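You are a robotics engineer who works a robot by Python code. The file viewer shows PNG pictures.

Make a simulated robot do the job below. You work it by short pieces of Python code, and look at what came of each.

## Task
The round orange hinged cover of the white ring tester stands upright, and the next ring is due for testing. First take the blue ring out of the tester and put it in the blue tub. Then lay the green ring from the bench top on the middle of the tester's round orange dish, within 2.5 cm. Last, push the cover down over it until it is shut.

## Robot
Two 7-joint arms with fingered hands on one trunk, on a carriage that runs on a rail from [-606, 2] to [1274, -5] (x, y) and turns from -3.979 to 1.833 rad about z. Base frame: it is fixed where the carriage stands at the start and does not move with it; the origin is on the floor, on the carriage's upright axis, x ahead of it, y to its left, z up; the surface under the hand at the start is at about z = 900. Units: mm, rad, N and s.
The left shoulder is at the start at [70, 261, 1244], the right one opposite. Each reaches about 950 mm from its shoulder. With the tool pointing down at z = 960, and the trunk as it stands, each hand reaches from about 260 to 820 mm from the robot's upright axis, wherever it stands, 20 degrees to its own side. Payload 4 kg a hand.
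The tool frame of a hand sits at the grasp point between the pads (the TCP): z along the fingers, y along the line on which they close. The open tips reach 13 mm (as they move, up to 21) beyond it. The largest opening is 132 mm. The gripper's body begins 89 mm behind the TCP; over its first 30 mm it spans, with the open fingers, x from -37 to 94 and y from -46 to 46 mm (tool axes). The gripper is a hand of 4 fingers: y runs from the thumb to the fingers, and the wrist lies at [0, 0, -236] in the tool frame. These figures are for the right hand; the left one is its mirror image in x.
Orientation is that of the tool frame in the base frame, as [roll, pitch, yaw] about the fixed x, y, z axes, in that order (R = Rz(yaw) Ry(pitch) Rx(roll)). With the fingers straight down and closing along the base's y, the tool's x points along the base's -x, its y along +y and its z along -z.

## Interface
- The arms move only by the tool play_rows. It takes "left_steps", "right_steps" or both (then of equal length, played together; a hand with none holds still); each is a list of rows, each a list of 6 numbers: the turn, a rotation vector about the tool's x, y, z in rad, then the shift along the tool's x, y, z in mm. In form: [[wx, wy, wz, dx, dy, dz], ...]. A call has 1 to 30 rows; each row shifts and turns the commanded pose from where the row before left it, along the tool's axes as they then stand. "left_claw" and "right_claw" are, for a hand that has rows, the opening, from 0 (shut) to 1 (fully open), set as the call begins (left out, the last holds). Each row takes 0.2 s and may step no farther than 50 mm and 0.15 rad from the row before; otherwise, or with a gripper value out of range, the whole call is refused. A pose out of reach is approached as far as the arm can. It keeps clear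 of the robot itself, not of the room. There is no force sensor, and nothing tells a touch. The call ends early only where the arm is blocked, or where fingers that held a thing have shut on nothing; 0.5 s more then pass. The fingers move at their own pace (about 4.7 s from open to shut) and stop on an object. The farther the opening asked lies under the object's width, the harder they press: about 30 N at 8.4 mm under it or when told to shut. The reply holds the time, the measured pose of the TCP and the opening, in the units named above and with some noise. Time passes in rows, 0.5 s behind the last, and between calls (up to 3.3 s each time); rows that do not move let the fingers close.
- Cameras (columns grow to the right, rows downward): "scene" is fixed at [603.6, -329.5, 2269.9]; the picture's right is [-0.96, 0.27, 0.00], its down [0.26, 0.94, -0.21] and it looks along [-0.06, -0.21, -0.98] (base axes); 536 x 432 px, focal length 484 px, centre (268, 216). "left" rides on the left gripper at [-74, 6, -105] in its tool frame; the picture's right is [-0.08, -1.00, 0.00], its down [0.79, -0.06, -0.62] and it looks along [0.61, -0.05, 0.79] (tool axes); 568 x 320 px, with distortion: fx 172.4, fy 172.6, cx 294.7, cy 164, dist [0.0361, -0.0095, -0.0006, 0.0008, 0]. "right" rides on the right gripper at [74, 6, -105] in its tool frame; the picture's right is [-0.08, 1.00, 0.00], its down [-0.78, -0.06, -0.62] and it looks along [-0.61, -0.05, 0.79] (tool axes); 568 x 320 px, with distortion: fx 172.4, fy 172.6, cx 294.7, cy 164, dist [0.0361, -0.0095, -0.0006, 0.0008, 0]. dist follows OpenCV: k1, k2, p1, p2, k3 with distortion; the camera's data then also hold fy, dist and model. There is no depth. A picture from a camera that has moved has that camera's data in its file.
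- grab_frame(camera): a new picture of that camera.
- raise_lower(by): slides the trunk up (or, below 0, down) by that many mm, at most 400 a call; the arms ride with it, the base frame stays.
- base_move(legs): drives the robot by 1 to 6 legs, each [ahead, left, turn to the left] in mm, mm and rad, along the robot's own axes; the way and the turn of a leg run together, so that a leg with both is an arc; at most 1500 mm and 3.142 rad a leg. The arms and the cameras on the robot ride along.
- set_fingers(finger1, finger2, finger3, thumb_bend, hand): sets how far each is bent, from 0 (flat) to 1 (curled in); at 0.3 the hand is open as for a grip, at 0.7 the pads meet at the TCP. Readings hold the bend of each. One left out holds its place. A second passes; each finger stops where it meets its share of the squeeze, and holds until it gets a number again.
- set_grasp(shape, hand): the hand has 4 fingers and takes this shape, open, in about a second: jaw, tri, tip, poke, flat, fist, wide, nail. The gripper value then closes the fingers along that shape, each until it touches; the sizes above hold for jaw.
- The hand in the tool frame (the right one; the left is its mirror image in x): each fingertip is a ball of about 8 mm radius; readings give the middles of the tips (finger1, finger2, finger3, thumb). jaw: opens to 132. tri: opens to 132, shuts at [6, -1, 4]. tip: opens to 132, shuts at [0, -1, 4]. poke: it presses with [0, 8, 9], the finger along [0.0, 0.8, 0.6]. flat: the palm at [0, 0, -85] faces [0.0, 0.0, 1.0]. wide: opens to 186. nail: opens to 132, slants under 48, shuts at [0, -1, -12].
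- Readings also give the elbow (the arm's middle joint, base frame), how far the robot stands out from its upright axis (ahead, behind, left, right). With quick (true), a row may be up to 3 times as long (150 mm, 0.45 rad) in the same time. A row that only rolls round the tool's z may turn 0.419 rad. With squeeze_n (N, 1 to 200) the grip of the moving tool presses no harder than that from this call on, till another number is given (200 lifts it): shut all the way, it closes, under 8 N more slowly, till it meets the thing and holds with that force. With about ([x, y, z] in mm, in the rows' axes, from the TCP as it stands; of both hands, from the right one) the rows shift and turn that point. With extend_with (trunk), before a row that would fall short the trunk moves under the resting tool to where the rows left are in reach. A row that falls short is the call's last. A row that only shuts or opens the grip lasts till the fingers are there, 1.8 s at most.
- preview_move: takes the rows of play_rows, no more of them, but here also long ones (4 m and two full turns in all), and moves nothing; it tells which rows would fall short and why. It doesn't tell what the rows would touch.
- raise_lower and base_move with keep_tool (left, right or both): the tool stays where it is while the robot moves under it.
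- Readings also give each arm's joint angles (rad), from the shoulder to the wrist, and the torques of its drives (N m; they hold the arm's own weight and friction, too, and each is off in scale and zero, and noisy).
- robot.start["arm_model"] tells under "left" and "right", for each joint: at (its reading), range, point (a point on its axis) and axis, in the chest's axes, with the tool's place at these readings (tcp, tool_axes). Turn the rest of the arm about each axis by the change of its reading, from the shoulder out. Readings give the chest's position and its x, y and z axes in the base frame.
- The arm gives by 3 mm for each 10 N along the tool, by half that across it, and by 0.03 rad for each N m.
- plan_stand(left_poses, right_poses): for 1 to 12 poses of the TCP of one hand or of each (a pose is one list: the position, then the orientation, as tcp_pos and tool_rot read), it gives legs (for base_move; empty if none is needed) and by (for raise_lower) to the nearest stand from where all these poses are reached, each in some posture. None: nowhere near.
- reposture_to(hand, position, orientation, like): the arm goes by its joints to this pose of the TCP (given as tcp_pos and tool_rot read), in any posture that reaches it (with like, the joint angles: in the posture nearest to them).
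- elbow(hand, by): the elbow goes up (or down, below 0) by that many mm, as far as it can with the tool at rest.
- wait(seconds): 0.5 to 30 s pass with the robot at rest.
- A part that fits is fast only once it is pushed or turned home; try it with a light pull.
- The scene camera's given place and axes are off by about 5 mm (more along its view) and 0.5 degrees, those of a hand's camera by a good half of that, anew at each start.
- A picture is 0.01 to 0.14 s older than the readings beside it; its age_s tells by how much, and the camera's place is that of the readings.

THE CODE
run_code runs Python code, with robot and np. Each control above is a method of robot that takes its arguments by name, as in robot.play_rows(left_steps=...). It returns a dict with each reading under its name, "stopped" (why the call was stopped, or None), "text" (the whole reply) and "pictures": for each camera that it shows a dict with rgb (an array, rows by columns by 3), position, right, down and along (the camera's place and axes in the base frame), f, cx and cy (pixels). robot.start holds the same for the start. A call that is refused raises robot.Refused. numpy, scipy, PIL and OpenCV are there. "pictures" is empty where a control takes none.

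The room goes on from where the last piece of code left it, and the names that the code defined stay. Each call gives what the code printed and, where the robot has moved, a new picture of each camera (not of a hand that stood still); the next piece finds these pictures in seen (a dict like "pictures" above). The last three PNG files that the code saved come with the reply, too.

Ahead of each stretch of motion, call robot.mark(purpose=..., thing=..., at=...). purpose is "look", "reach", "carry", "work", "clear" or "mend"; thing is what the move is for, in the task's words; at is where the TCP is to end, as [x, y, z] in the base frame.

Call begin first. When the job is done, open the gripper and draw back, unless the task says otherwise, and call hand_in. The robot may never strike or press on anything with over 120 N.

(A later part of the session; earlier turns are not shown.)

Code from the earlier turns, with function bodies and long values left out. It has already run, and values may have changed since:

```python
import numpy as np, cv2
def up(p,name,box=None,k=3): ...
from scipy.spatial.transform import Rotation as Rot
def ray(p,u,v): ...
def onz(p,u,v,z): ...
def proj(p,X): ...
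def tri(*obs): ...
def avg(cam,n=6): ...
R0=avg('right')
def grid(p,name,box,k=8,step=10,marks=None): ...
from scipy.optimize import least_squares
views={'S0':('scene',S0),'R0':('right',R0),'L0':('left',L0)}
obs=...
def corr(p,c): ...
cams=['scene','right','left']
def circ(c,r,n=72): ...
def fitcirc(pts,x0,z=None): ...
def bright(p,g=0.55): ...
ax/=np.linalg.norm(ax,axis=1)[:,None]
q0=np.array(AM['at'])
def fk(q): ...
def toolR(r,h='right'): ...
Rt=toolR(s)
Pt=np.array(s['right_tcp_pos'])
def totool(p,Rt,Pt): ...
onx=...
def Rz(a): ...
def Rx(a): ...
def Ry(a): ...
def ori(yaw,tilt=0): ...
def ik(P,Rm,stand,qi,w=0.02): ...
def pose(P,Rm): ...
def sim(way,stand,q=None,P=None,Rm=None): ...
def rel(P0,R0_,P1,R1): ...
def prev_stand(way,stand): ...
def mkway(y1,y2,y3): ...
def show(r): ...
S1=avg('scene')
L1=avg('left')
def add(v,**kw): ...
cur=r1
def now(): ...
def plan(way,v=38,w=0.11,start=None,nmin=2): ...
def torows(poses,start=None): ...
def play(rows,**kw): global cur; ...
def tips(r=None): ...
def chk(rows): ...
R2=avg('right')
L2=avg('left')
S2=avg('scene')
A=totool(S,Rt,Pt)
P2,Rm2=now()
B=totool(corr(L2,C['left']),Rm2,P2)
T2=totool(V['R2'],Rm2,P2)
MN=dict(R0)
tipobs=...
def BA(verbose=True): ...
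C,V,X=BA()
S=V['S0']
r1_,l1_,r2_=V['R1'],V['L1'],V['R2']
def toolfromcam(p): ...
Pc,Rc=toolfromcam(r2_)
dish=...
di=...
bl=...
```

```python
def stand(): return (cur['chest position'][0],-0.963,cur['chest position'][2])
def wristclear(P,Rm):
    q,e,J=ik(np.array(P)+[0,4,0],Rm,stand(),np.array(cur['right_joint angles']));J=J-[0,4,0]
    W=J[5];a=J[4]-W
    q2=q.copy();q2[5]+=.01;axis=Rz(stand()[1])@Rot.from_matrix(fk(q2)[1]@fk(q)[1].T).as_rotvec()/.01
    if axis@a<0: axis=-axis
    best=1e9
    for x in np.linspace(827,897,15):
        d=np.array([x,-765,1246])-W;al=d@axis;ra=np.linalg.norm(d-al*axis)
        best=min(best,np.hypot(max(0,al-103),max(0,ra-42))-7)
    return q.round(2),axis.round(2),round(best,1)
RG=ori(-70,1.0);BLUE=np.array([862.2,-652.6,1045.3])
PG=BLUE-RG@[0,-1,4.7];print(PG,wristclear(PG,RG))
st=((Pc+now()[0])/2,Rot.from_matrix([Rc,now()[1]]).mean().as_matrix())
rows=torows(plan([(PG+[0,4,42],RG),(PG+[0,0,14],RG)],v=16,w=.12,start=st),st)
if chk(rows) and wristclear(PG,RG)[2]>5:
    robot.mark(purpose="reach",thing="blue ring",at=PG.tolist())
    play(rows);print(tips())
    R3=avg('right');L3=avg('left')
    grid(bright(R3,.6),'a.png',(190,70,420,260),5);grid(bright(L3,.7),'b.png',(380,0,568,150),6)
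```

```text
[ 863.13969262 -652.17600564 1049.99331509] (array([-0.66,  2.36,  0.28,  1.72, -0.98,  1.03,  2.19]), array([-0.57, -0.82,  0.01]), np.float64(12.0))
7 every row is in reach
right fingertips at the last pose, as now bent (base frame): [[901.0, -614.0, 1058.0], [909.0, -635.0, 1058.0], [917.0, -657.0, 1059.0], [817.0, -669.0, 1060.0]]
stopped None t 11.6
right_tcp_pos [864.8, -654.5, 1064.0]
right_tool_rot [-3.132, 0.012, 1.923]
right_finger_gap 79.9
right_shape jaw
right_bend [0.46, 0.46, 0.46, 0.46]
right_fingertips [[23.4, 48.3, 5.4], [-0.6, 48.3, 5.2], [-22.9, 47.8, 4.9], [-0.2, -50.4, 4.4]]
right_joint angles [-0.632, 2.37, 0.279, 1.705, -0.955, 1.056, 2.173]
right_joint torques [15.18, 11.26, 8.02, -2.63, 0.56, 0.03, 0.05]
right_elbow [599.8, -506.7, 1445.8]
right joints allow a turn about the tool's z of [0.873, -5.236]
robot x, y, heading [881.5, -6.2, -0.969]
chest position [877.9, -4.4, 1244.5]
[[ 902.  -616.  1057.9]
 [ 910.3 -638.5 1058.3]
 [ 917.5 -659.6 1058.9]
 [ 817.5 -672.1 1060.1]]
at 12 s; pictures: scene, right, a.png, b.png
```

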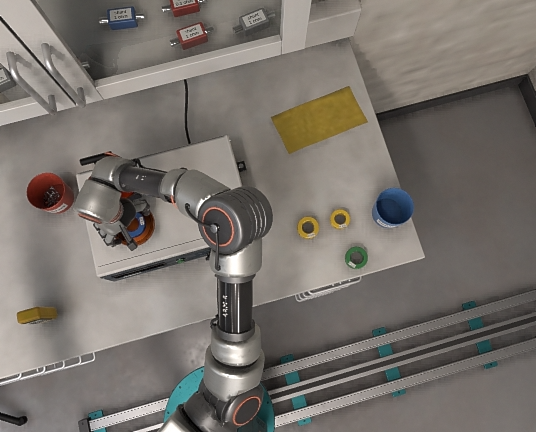

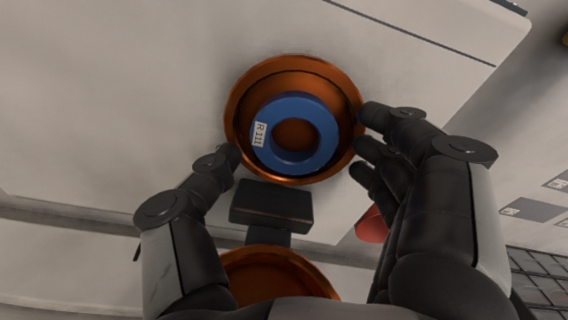

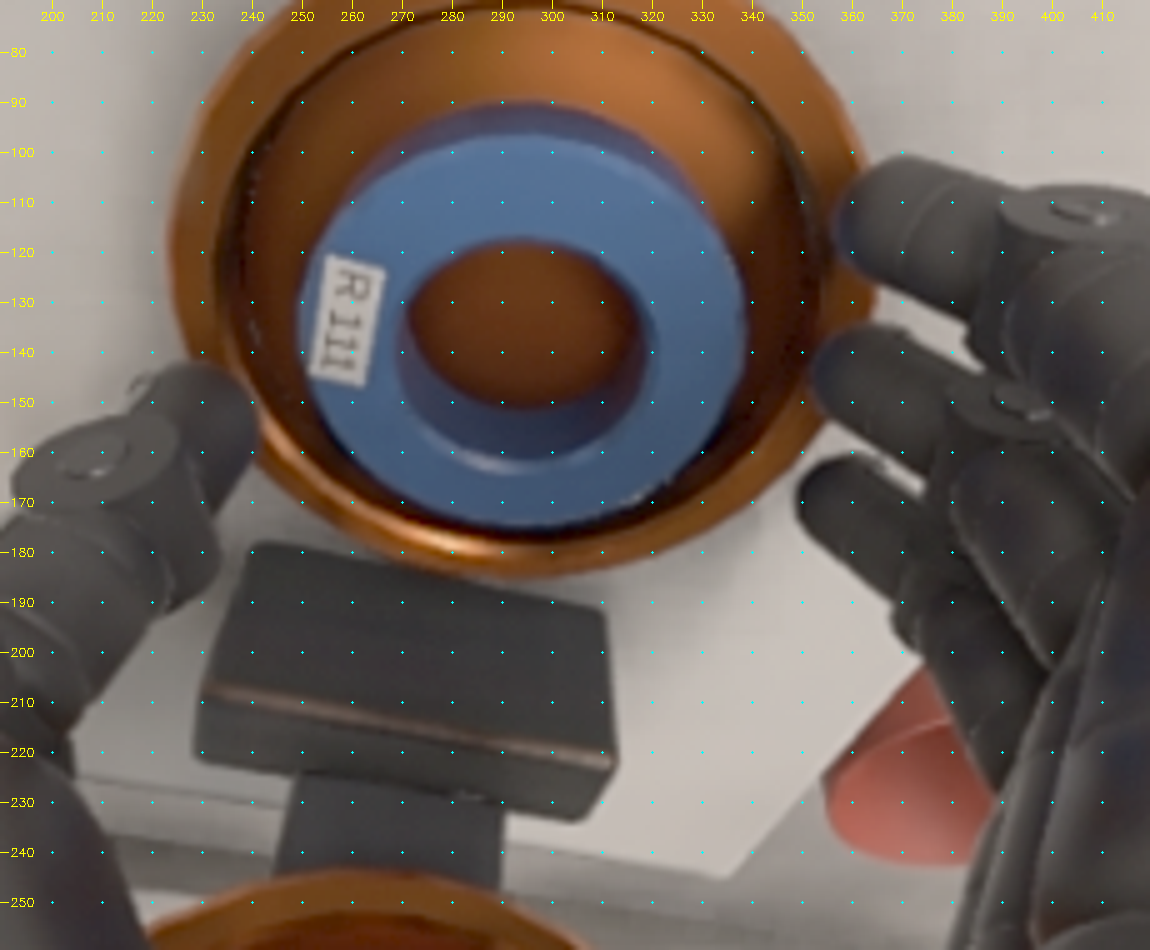

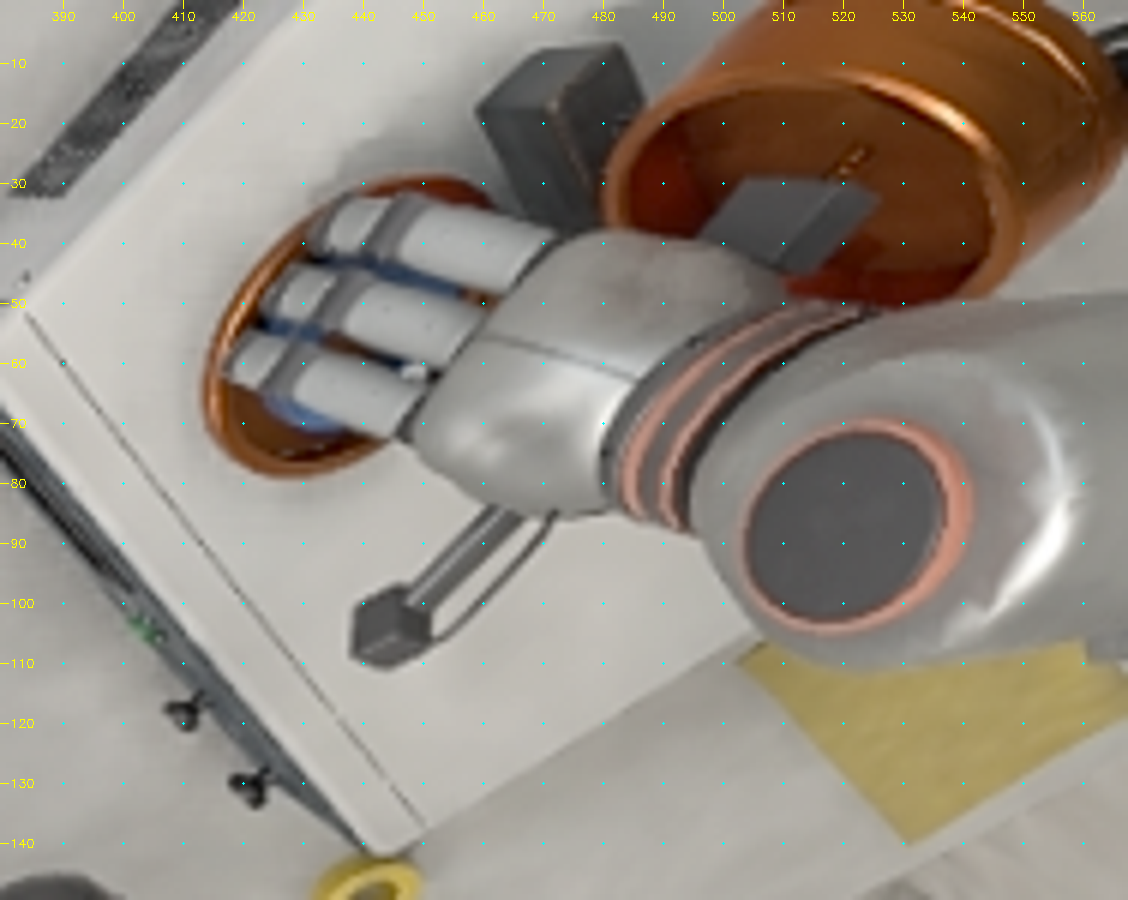

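```python
views['R3']=('right',R3)
add('R3',blk1=(240,177.5),blk2=(310.7,191),blkt2=(313.3,222),lab=(259,133.5),seam2=(495,66))
C,V,X=BA();S=V['S0'];r3_=V['R3']
m=corr(MN,C['right'])
Pc,Rc=toolfromcam(r3_);print(Pc,Rot.from_matrix(Rc).as_euler('xyz'))
pts3=[(249,133),(338.7,135),(294,96),(295,174.7),(260,111),(328,110),(325,166),(262,162)]
bl=fitcirc([(S,[(118,224),(144.3,223.5),(131.5,210.5),(131,236.8)]),(V['L1'],[(426,62),(457,49),(448,39.8),(435,71.6)]),(V['R2'],[(265.3,115),(328.7,113),(296,84.7),(296,145.2)]),(r3_,pts3)],[861,-652,1050,33]);print('blue',bl)
di=fitcirc([(V['L1'],[(417.7,66),(459.8,44),(450,33),(428,76.6),(428,45)]),(V['R2'],[(253,107),(339.7,105),(297,66.5),(296,148.7)]),(r3_,[(232.5,122),(354,124),(294,69),(293,177)])],[861,-652,1038,48]);print('dish inner',di)
print('ring in tool',Rc.T@(bl[0][:3]-Pc))
for z in (1030,1032,1034,1036): print(z,'ring foot',proj(r3_,circ([*bl[0][:2],z],bl[0][3]))[:,1].min(),'seen 89.7', proj(r3_,circ([*bl[0][:2],z],19.6))[:,1].max(),'seen 151.5')
```

```text
scene [-0.0054  0.0082  0.0063  5.5673 -0.5005  1.4028]
right [ 0.0015  0.0011 -0.0038 -1.27    0.6712  7.654 ]
left [-0.001  -0.002   0.0001  0.2595  1.5127 -3.9666]
{'green': [304.9, -421.7, 916.2], 'y1': [411.2, -541.6, 918.9], 'y2': [315.9, -540.1, 919.2], 'c1': [399.6, -771.5, 899.7], 'c2': [420.0, -898.5, 900.2], 'c3': [140.9, -805.7, 899.3], 'c4': [159.5, -932.7, 901.1], 'b1': [546.8, -592.2, 905.2], 'b2': [546.2, -773.6, 905.0], 'blue': [862.5, -652.8, 1046.3], 'pin': [862.0, -703.0, 1160.6], 'seam1': [568.0, -570.4, 1029.2], 'seam2': [975.4, -572.1, 1029.6], 'h1': [827.2, -765.4, 1246.2], 'h2': [897.2, -765.0, 1246.2], 'blk1': [822.9, -718.7, 1032.5], 'blk2': [899.9, -718.9, 1031.5], 'lab': [835.1, -652.7, 1049.1], 'pinb': [861.6, -733.4, 1157.3], 'blkt2':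 [900.3, -720.5, 1068.7]}
[array([-0. , -0.3]), array([0.1, 0.4]), array([-0.3,  0.5]), array([-0.2, -0.5])]
[ 863.74193325 -652.85422972 1063.38308734] [-3.13120795  0.014286    1.9227866 ]
blue (array([ 862.4, -652.9, 1048.3,   34.1]), array([-0.3, -0.1, -0.2,  0.4,  0.2,  0.2,  0.1,  0.4, -0.1,  0.3,  0.5,
        0. ,  0.5, -0.9,  0.3, -0.2, -0.6, -0.3,  1. , -0.5]))
dish inner (array([ 861.5, -652.8, 1037.8,   47.7]), array([ 0.6, -0.4,  0.1,  0.4, -0.6,  0.2,  1.1, -0. , -0.7,  0.9,  0.1,
       -0.9, -0.6]))
ring in tool [ 0.63511677 -1.11881611 15.08798465]
1030 ring foot 88.03155734806764 seen 89.7 149.88730051482588 seen 151.5
1032 ring foot 88.84920591342448 seen 89.7 151.12411584870586 seen 151.5
1034 ring foot 89.6873537812114 seen 89.7 152.38543565536952 seen 151.5
1036 ring foot 90.54678361048745 seen 89.7 153.6720102348435 seen 151.5
at 12 s; pictures: none, as the robot has not moved
```

```python
robot.mark(purpose="reach",thing="blue ring",at=PG.tolist())
play([[0,0,0,.2,0,6],[0,0,0,.3,0,5],[0,0,0,.1,0,2.9]],right_claw=76/132)
Z=[0.]*6
play([Z],right_claw=0,squeeze_n=20)
R4=avg('right');grid(bright(R4,.6),'a.png',(190,70,420,260),5)
```

```text
stopped None t 12.7
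right_tcp_pos [863.4, -651.3, 1055.7]
right_tool_rot [3.137, 0.016, 1.923]
right_finger_gap 73.7
right_shape jaw
right_bend [0.47, 0.47, 0.47, 0.48]
right_fingertips [[22.5, 45.6, 5.3], [0.2, 45.1, 5.0], [-22.6, 46.0, 5.3], [-0.6, -45.7, 4.3]]
right_joint angles [-0.651, 2.347, 0.291, 1.71, -0.972, 1.044, 2.176]
right_joint torques [9.39, 10.27, 3.83, -1.12, -0.01, 0.11, -0.07]
right_elbow [594.2, -510.3, 1438.5]
right joints allow a turn about the tool's z of [0.873, -5.236]
robot x, y, heading [881.5, -6.2, -0.969]
chest position [878.1, -2.9, 1243.9]
stopped None t 14.8
right_tcp_pos [863.8, -650.4, 1055.4]
right_tool_rot [3.139, 0.015, 1.921]
right_finger_gap 56.1
right_shape jaw
right_bend [0.56, 0.52, 0.56, 0.51]
right_fingertips [[22.9, 31.8, 4.2], [0.1, 37.7, 4.9], [-23.5, 30.3, 4.3], [0.5, -39.9, 4.2]]
right_joint angles [-0.653, 2.351, 0.291, 1.71, -0.974, 1.042, 2.18]
right_joint torques [10.38, 10.48, 3.94, -1.61, -0.07, 0.21, -0.14]
right_elbow [600.5, -511.3, 1439.3]
right joints allow a turn about the tool's z of [0.873, -5.236]
robot x, y, heading [881.5, -6.2, -0.969]
chest position [878.6, -3.0, 1243.7]
at 15 s; pictures: scene, right, a.png
```

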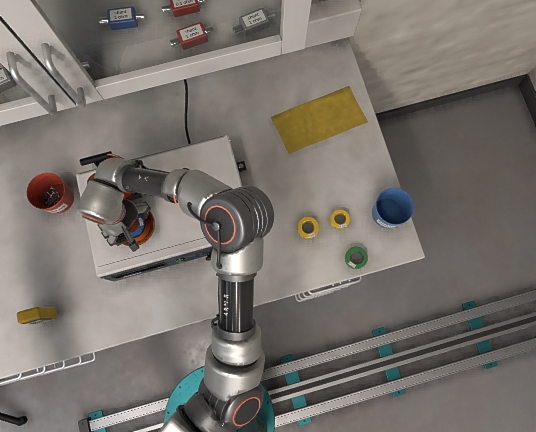

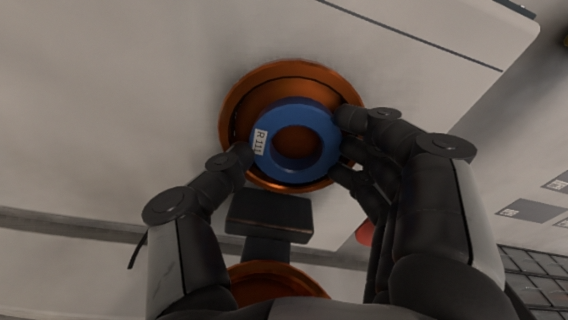

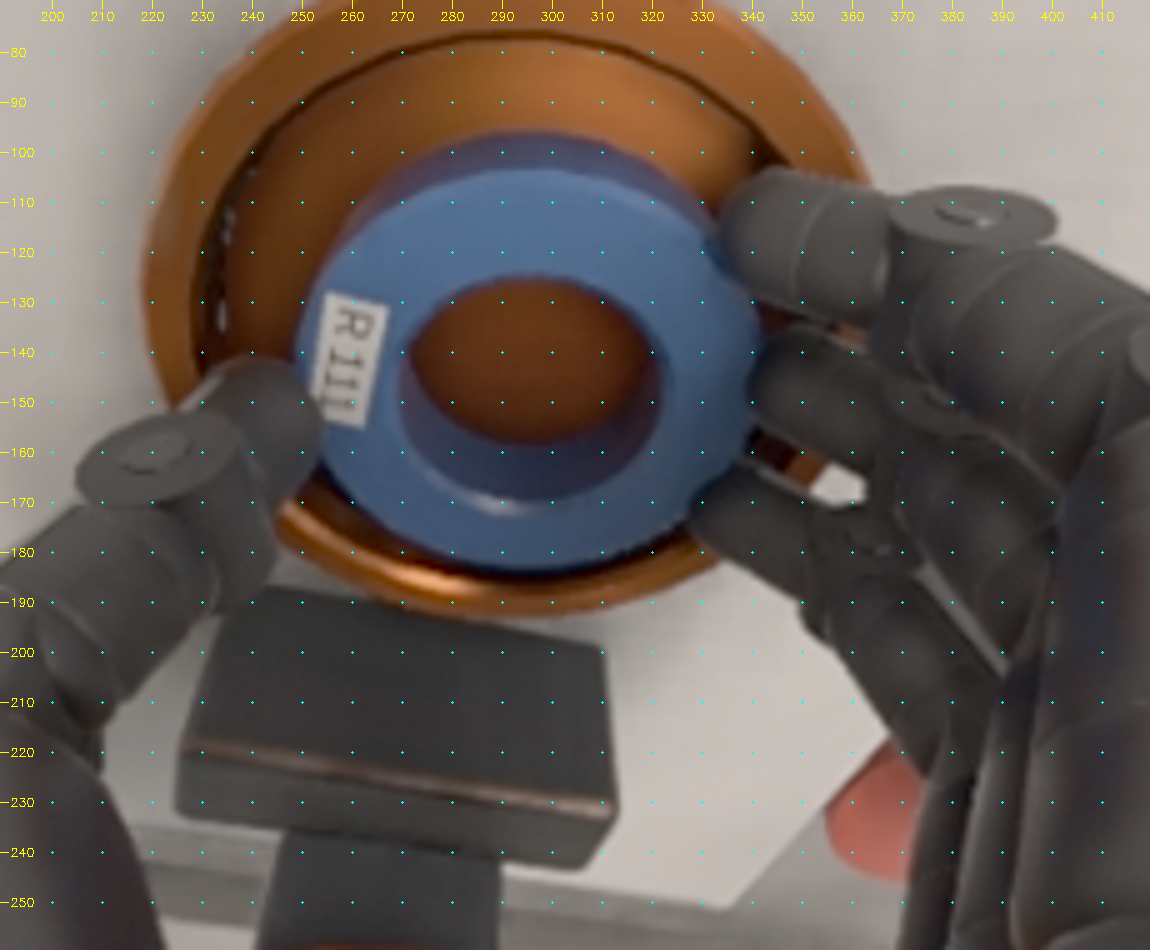

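```python
L4=avg('left');S4=avg('scene')
grid(bright(L4,.7),'a.png',(380,0,568,150),6);grid(bright(S4,.7),'b.png',(55,135,175,265),8)
tq=[robot.grab_frame(camera='right') for i in range(5)]
print([t.get('right_joint torques') for t in tq],[t.get('right_tcp_pos') for t in tq])
def axes(q):
    Rm=np.eye(3);A=[]
    for i in range(7):
        A.append(Rm@ax[i]);Rm=Rm@Rot.from_rotvec(ax[i]*(q[i]-q0[i])).as_matrix()
    H=Rz(-0.963);return np.array(A)@H.T,fk(q)[2]@H.T+[879,-4,1244],H@fk(q)[0]+[879,-4,1244]
A,J,T=axes(np.array(cur['right_joint angles']));print(T,A[5],J[5])
def Jt(p): return np.cross(A,p-J)/1000
t0=np.array([15.18,11.26,8.02,-2.63,0.56,0.03,0.05])
for t1 in ([9.39,10.27,3.83,-1.12,-0.01,0.11,-0.07],cur['right_joint torques']):
  dt=np.array(t1)-t0;w=1/np.array([.6,.6,.4,.4,.08,.08,.08])
  for n,p in [('tcp',T),('f1',tips()[0]),('f3',tips()[2]),('thumb',tips()[3]),('box',[880,-708,1160]),('pin',[862,-695,1160]),('covertop',[850,-720,1218]),('handle',[827,-762,1250])]:
    M=-Jt(np.array(p,float));F=np.linalg.lstsq(M*w[:,None],dt*w,rcond=None)[0];print(n,F.round(1),((M@F-dt)*w).round(1))
Pc4,Rc4=toolfromcam(corr(R4,C['right']));print(Pc4)
```

```text
[None, None, None, None, None] [None, None, None, None, None]
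[ 865.1238402  -653.11418402 1054.6946724 ] [ 0.57160135  0.82049699 -0.00752175] [ 863.67089533 -649.8481475  1290.96765519]
tcp [ 0.  -0.3 12.6] [-0.  -0.4  1.9  1.5 -1.   0.   1.5]
f1 [-0.8 -1.8 12. ] [ 0.6  0.5  3.1  2.4 -1.6  0.2  1.3]
f3 [-1.7  0.3 13. ] [-0.4  0.4  2.4  1.4 -1.1  0.2  1.4]
thumb [ 1.8  0.1 12.3] [ 0.3 -1.4  1.1  0.7 -0.6 -0.2  1.8]
box [-2.   4.5 13.9] [-1.4 -0.6  0.9 -1.   0.9  0.2  1. ]
pin [-0.3  3.1 13.4] [-0.9 -1.2  0.7 -0.5  0.5 -0.2  1.3]
covertop [-0.4  6.4 13.2] [-1.1 -1.9  0.3 -2.4  4.1  0.1  0.1]
handle [0.3 7.5 9.1] [ 1.7 -2.1  2.6 -4.3  9.1  0.8 -1.4]
tcp [ 0.8  0.1 10.6] [-0.2 -0.6  2.2  1.4 -1.   0.1  2.4]
f1 [ 0.2 -1.2 10. ] [ 0.4  0.2  3.3  2.3 -1.6  0.3  1.9]
f3 [-0.7  0.5 11. ] [-0.6  0.   2.5  1.5 -0.9  0.3  2.5]
thumb [ 2.3  0.5 10.3] [ 0.1 -1.5  1.5  0.8 -0.8 -0.2  2.5]
box [-0.9  4.3 12.2] [-1.8 -1.1  1.  -0.6  1.4 -0.4  2.6]
pin [ 0.8  3.2 11.6] [-1.1 -1.6  0.9 -0.4  0.8 -0.6  2.7]
covertop [ 0.2  6.6 11.8] [-1.6 -2.3  0.5 -2.2  4.5 -1.3  1.5]
handle [0.4 8.1 8.1] [ 0.9 -2.2  2.8 -4.1  9.2 -1.  -0.7]
[ 863.82133623 -651.83374295 1055.09299748]
at 15 s; pictures: a.png, b.png
```

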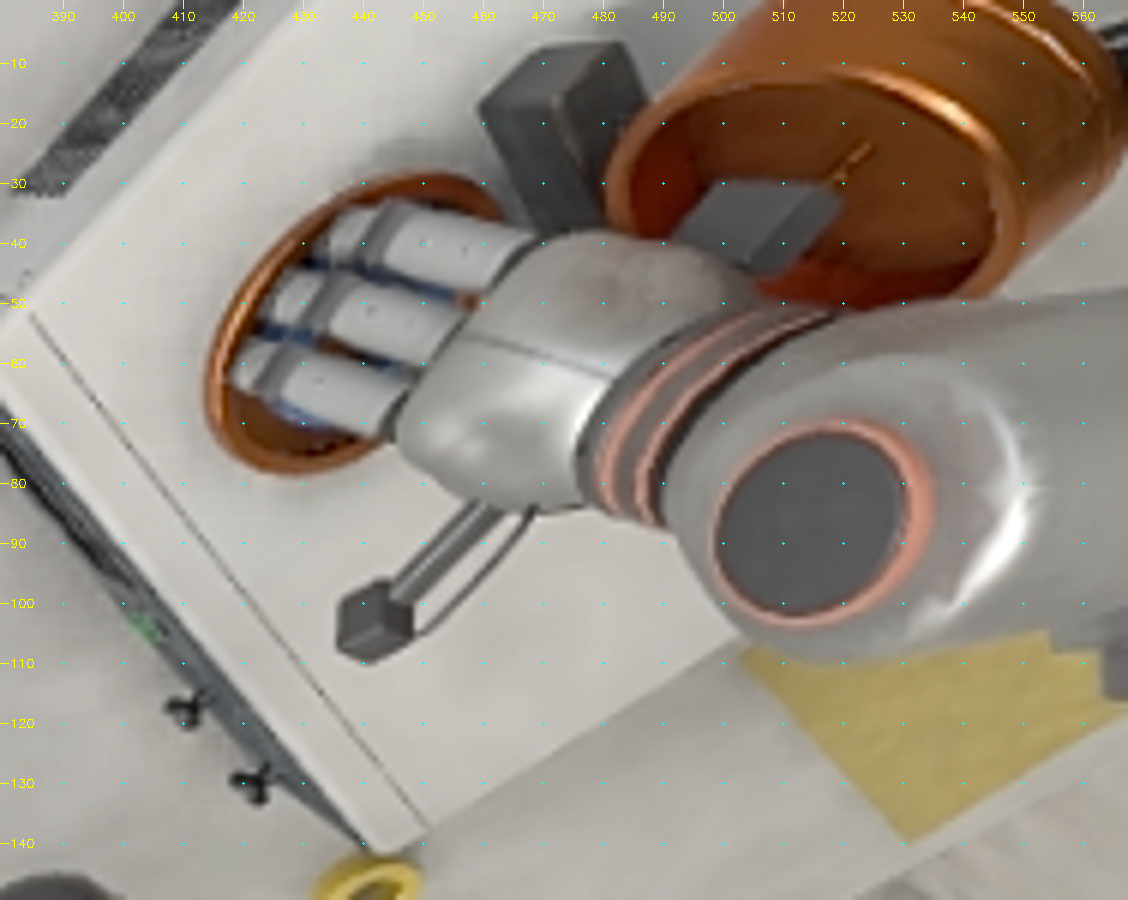

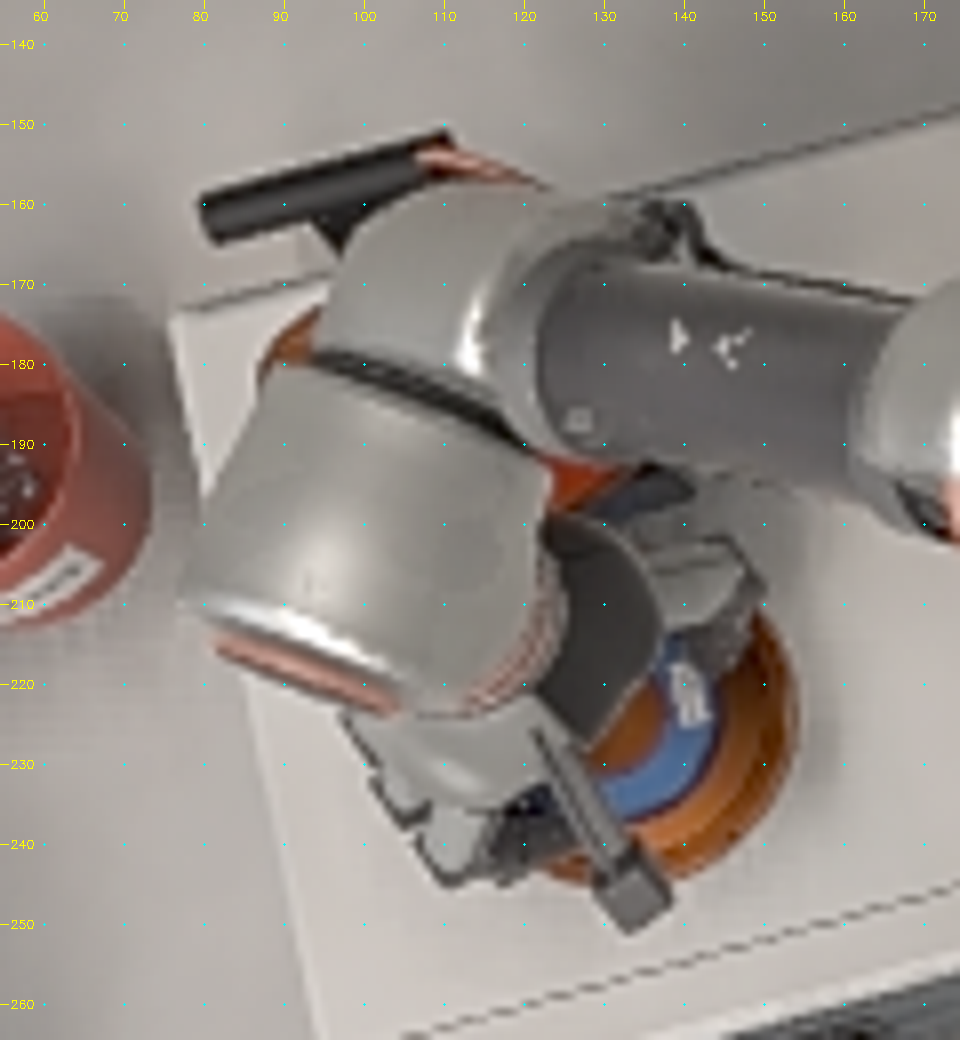

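```python
robot.mark(purpose="mend",thing="blue ring",at=PG.tolist())
cur=robot.set_fingers(finger1=0.535,finger2=0.495,finger3=0.535,thumb_bend=0.488,hand='right');show(cur)
R5=avg('right');grid(bright(R5,.6),'a.png',(190,70,420,260),5)
print(toolfromcam(corr(R5,C['right']))[0])
```

```text
stopped None t 16.1
right_tcp_pos [862.8, -651.3, 1056.3]
right_tool_rot [3.134, 0.014, 1.92]
right_finger_gap 73.4
right_shape fingers
right_bend [0.5, 0.5, 0.54, 0.49]
right_fingertips [[22.5, 40.1, 4.8], [0.0, 41.1, 6.3], [-23.3, 34.9, 6.3], [0.0, -44.2, 4.1]]
right_joint angles [-0.651, 2.346, 0.291, 1.709, -0.97, 1.044, 2.178]
right_joint torques [9.05, 10.48, 4.51, -1.28, -0.02, -0.06, -0.21]
right_elbow [597.0, -509.6, 1439.8]
robot x, y, heading [881.5, -6.2, -0.969]
chest position [878.0, -2.8, 1243.8]
[ 862.60417954 -650.59237268 1055.39734583]
at 16 s; pictures: scene, right, a.png
```

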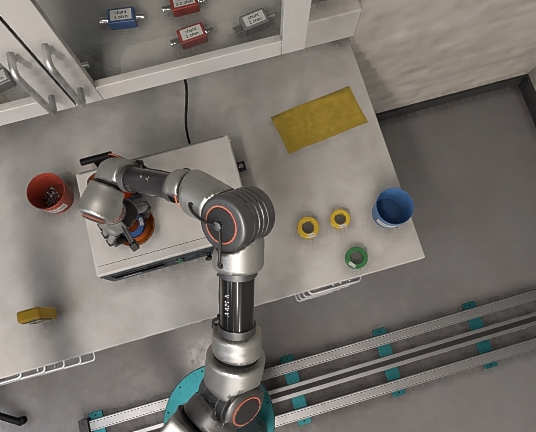

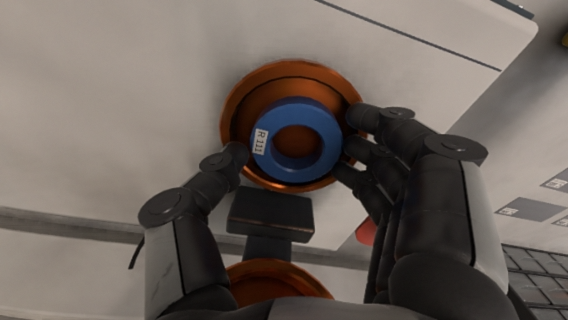

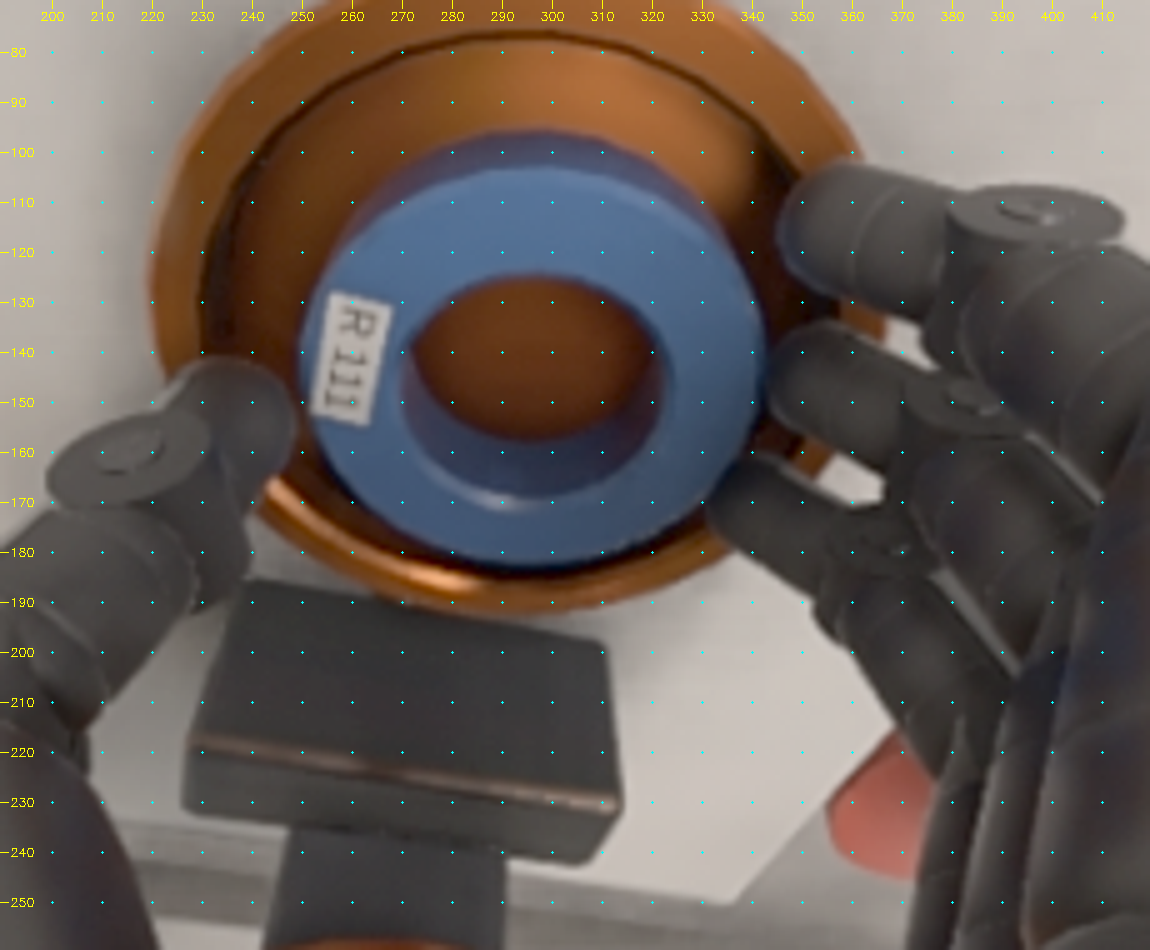

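```python
robot.mark(purpose="mend",thing="blue ring",at=[886,-644,1066])
play([[0,0,0,0,0,-8],[0,0,0,0,1,-7],[0,0,0,0,8,-2],[0,0,0,0,10,0],[0,0,0,0,6,0]])
cur=robot.set_fingers(finger1=0.68,finger2=0.639,finger3=0.68,thumb_bend=0.639,hand='right');show(cur)
R6=avg('right');grid(bright(R6,.6),'a.png',(170,60,400,250),5)
L6=avg('left');grid(bright(L6,.7),'b.png',(380,0,568,150),6)
print(toolfromcam(corr(R6,C['right']))[0])
```

```text
stopped None t 17.5
right_tcp_pos [885.0, -641.8, 1067.8]
right_tool_rot [-3.135, 0.014, 1.923]
right_finger_gap 69.2
right_shape fingers
right_bend [0.53, 0.49, 0.53, 0.48]
right_fingertips [[22.6, 35.1, 5.6], [-0.1, 43.6, 5.1], [-22.5, 36.0, 5.1], [-0.5, -45.5, 4.1]]
right_joint angles [-0.684, 2.368, 0.384, 1.707, -0.995, 1.091, 2.25]
right_joint torques [15.3, 10.0, 8.7, -2.66, 0.64, 0.02, -0.06]
right_elbow [609.7, -514.1, 1439.8]
right joints allow a turn about the tool's z of [0.873, -5.411]
robot x, y, heading [881.5, -6.2, -0.969]
chest position [878.0, -2.8, 1244.7]
stopped None t 18.8
right_tcp_pos [885.0, -641.9, 1067.6]
right_tool_rot [-3.135, 0.014, 1.923]
right_finger_gap 26.0
right_shape fingers
right_bend [0.67, 0.63, 0.67, 0.64]
right_fingertips [[23.7, 12.3, 5.9], [0.3, 20.0, 4.6], [-22.6, 13.1, 5.5], [-0.2, -21.0, 4.3]]
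right_joint angles [-0.684, 2.368, 0.384, 1.707, -0.995, 1.091, 2.25]
right_joint torques [14.87, 10.72, 8.7, -3.25, 0.61, 0.07, 0.02]
right_elbow [609.7, -514.1, 1439.8]
robot x, y, heading [881.5, -6.2, -0.969]
chest position [878.1, -3.0, 1244.7]
[ 885.99113465 -639.8179866  1065.79831119]
at 19 s; pictures: scene, right, a.png, b.png
```

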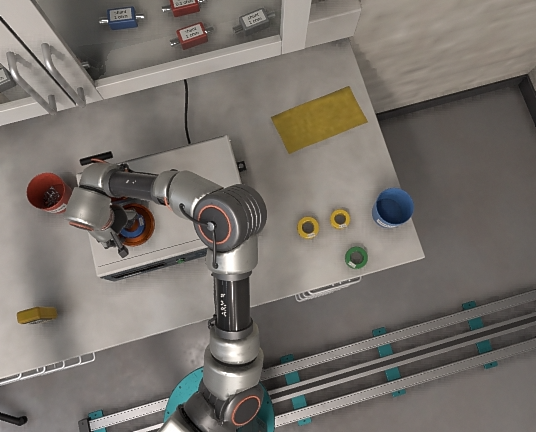

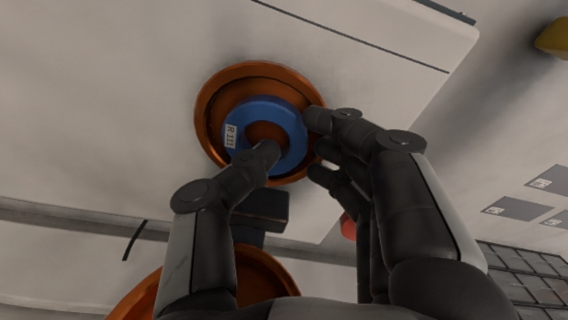

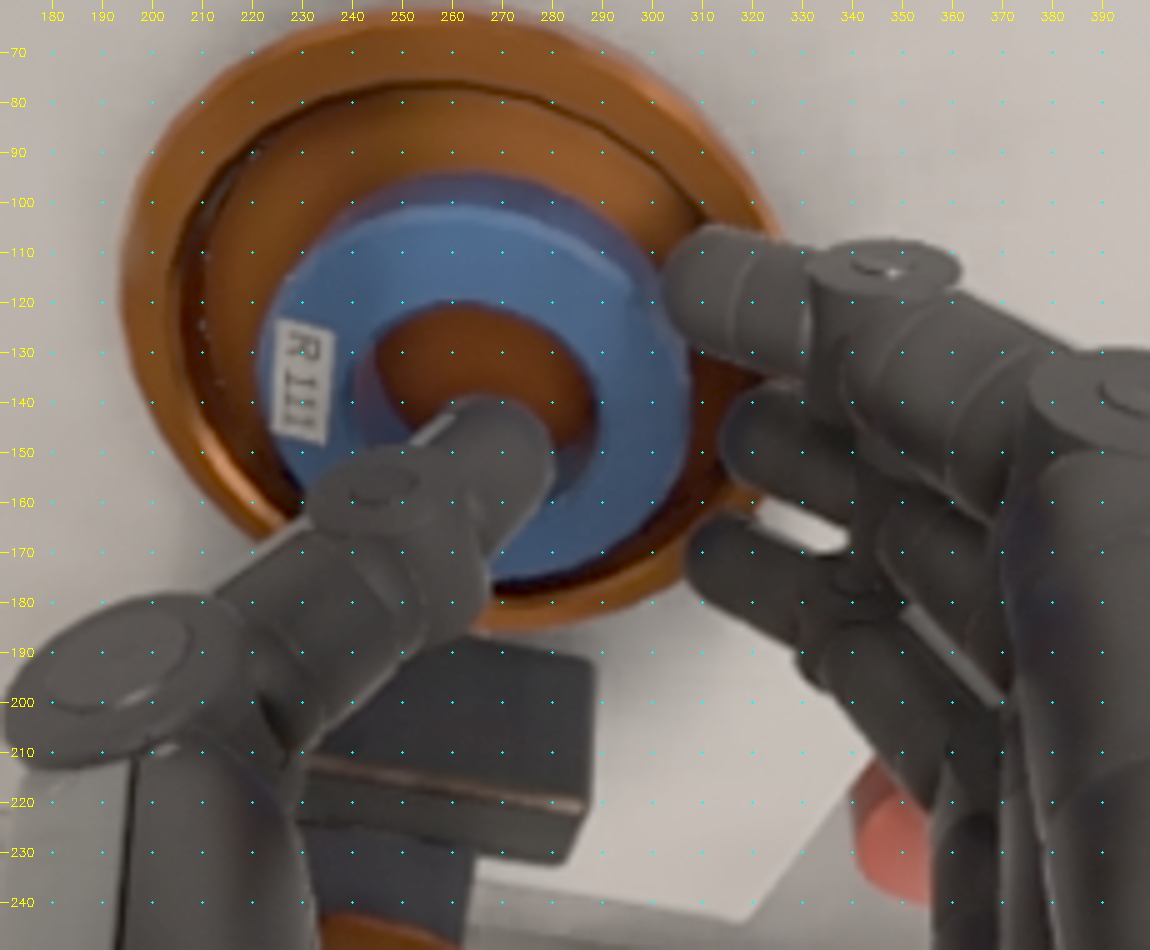

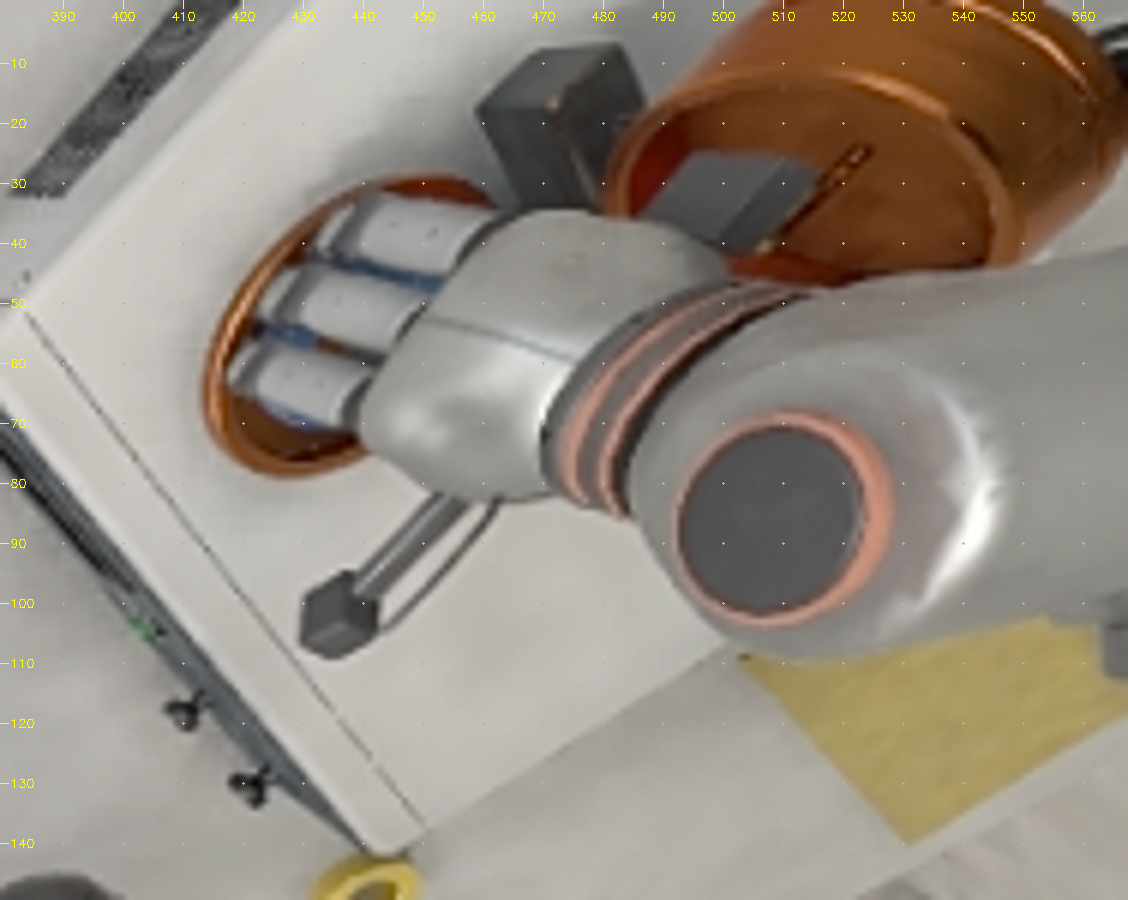

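```python
m=corr(MN,C['right'])
pts6=[(220.7,132),(226,116),(240,104.5),(260,100.5),(280,105),(296,116),(307.7,140),(303,160),(290,171.5),(272,175.7),(230,160)]
def fitR(pts,R_,x0):
    def f(x):
        P=proj(m,circ(x,R_,720));r=[]
        for q in pts:
            i=np.argmin(np.linalg.norm(P-q,axis=1)); t=P[(i+1)%720]-P[i-1]; t/=np.linalg.norm(t);e=np.array(q)-P[i]; r.append(t[0]*e[1]-t[1]*e[0])
        return r
    s_=least_squares(f,x0,diff_step=1e-3);return s_.x.round(1),np.round(s_.fun,1)
for R__ in (33.5,34.1): print(fitR(pts6,R__,[1,-25,17]))
print('R3',fitR(pts3,34.1,[1,-1,15]))
print('R4',fitR([(248.3,142),(341.7,139),(295,103),(296,183.5),(260,118),(328,114),(262,171),(325,176)],34.1,[1,-1,7]))
for n,u,v,x in [('dip',346,112,33),('pip',398,138,34),('tdip',247,156.5,10),('tpip',193,193,12)]: print(n,onx(m,u,v,x))
Pc,Rc=toolfromcam(corr(R6,C['right']));print('dish in tool',Rc.T@(np.array([861.8,-652.8,1042])-Pc))
```

```text
(array([ -0.2, -24.3,  15.8]), array([ 0.5, -0. , -0.2, -0.1,  0. ,  0.1,  0.1, -0.3, -0.1,  0.6, -0.7]))
(array([ -1.4, -24.8,  17.8]), array([ 0.5, -0. , -0.2, -0.1,  0. ,  0.1,  0.1, -0.3, -0.1,  0.6, -0.7]))
R3 (array([ 0.3, -1.2, 15.8]), array([-0.7,  0.5, -0.3,  0.4,  0.4,  0.2, -1.1,  0.7]))
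R4 (array([-1.2, -0.3,  6.5]), array([-0.3,  0.9, -0.5,  0.1,  0.4, -0.2,  0.5, -1. ]))
dip [ 33.   28.  -12.7]
pip [ 34.   39.8 -43. ]
tdip [ 10.  -29.3 -14.1]
tpip [ 12.  -47.4 -44.2]
dish in tool [ -3.46410965 -27.04002966  24.01957583]
at 19 s; pictures: none, as the robot has not moved
```

```python
robot.mark(purpose="reach",thing="blue ring",at=[874,-646,1050])
play([[0,0,0,-.5,-1,5],[0,0,0,-.5,-3,4.5],[0,0,0,-.3,-4,2],[0,0,0,0,-3,3],[0,0,0,0,-1.2,2.5]])
Pc,Rc=toolfromcam(corr(cur['pictures']['right'],C['right']));print(Pc)
if cur['right_tcp_pos'][2]<1053:
    cur=robot.set_fingers(finger1=0.76,finger2=0.72,finger3=0.76,thumb_bend=0.76,hand='right');show(cur)
R7=avg('right');grid(bright(R7,.6),'a.png',(170,60,400,250),5)
```

```text
stopped None t 20.3
right_tcp_pos [874.8, -645.4, 1050.4]
right_tool_rot [-3.135, 0.014, 1.923]
right_finger_gap 24.9
right_shape fingers
right_bend [0.68, 0.63, 0.68, 0.64]
right_fingertips [[23.3, 11.2, 5.3], [0.1, 19.5, 5.9], [-23.2, 10.6, 5.2], [-0.2, -21.0, 4.3]]
right_joint angles [-0.7, 2.346, 0.361, 1.709, -1.016, 1.063, 2.234]
right_joint torques [14.82, 11.45, 8.26, -2.77, 0.47, 0.17, -0.04]
right_elbow [603.4, -519.4, 1430.7]
right joints allow a turn about the tool's z of [0.873, -5.411]
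robot x, y, heading [881.5, -6.2, -0.969]
chest position [878.3, -2.8, 1244.7]
Traceback (most recent call last):
  File "code30", line 4, in <module>
    Pc,Rc=toolfromcam(corr(cur['pictures']['right'],C['right']));print(Pc)
                           ~~~~~~~~~~~~~~~^^^^^^^^^
KeyError: 'right'
at 20 s; pictures: scene, right
```

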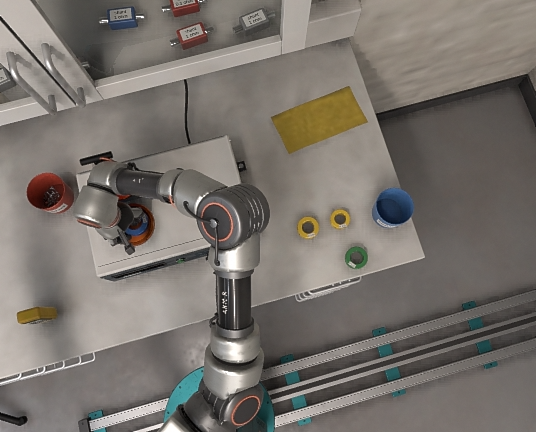

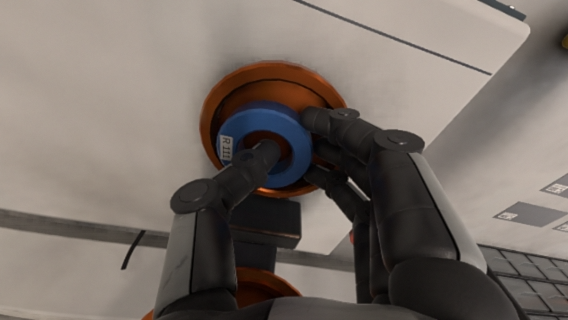

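```python
cur=robot.set_fingers(finger1=0.78,finger2=0.74,finger3=0.78,thumb_bend=0.78,hand='right');show(cur)
R7=avg('right');grid(bright(R7,.6),'a.png',(170,60,400,250),5)
print(toolfromcam(corr(R7,C['right']))[0])
```

```text
stopped None t 21.3
right_tcp_pos [874.5, -647.4, 1049.2]
right_tool_rot [-3.135, 0.014, 1.923]
right_finger_gap 14.2
right_shape fingers
right_bend [0.72, 0.67, 0.7, 0.67]
right_fingertips [[22.9, 3.8, 1.7], [-0.6, 13.5, 3.3], [-23.2, 7.8, 3.9], [0.0, -13.0, 2.9]]
right_joint angles [-0.702, 2.346, 0.361, 1.709, -1.018, 1.061, 2.234]
right_joint torques [15.2, 10.74, 8.75, -2.88, 0.52, 0.01, -0.05]
right_elbow [603.4, -519.4, 1430.7]
robot x, y, heading [881.5, -6.2, -0.969]
chest position [878.1, -3.0, 1244.7]
[ 873.92244873 -646.57935373 1049.23806693]
at 21 s; pictures: scene, right, a.png
```

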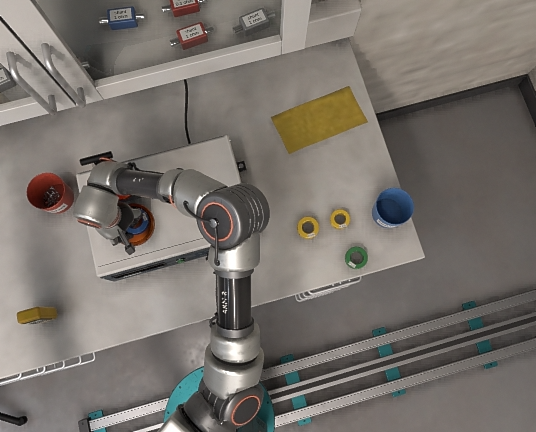

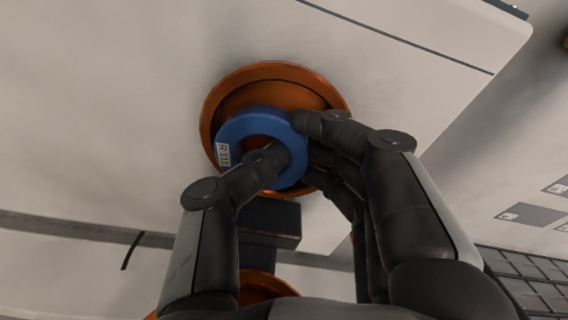

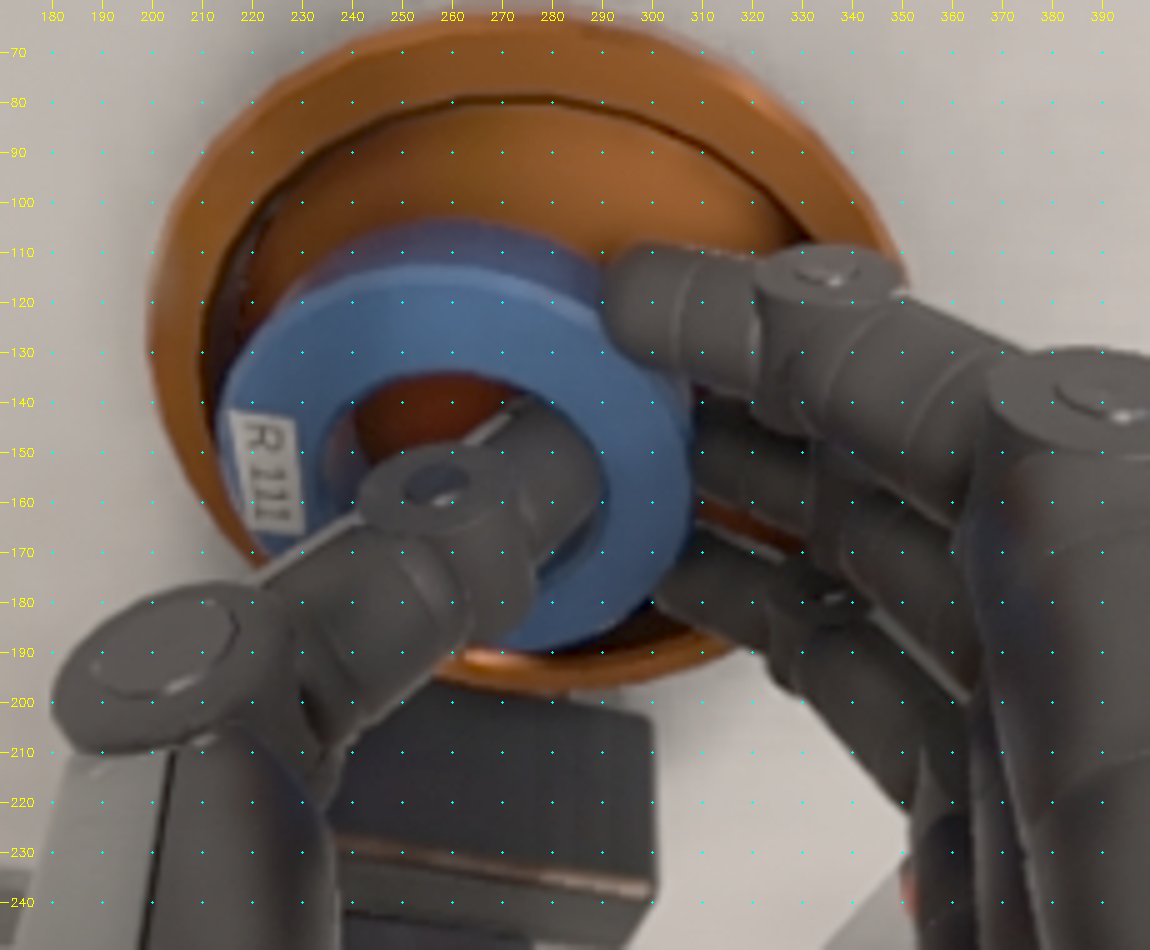

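```python
robot.mark(purpose="carry",thing="blue ring",at=[190,-530,975])
P,Rm=now()
rows=torows(plan([(P+[2,3,20],Rm),(P+[0,40,45],Rm)],v=14))
play(rows)
R8=avg('right');grid(bright(R8,.6),'a.png',(170,60,400,250),5)
L8=avg('left');grid(bright(L8,.7),'b.png',(380,0,568,150),6)
```

```text
stopped None t 23.2
right_tcp_pos [878.4, -607.3, 1094.5]
right_tool_rot [-3.137, 0.013, 1.924]
right_finger_gap 14.1
right_shape fingers
right_bend [0.72, 0.67, 0.7, 0.67]
right_fingertips [[22.9, 3.8, 1.7], [-0.6, 13.5, 3.3], [-23.2, 7.8, 3.9], [0.0, -13.0, 2.9]]
right_joint angles [-0.559, 2.353, 0.354, 1.824, -0.991, 1.121, 2.307]
right_joint torques [14.8, 11.5, 9.53, -3.47, 0.72, 0.15, -0.02]
right_elbow [587.9, -497.0, 1456.6]
right joints allow a turn about the tool's z of [0.873, -5.411]
robot x, y, heading [881.5, -6.2, -0.969]
chest position [878.5, -3.8, 1244.5]
at 23 s; pictures: scene, right, a.png, b.png
```

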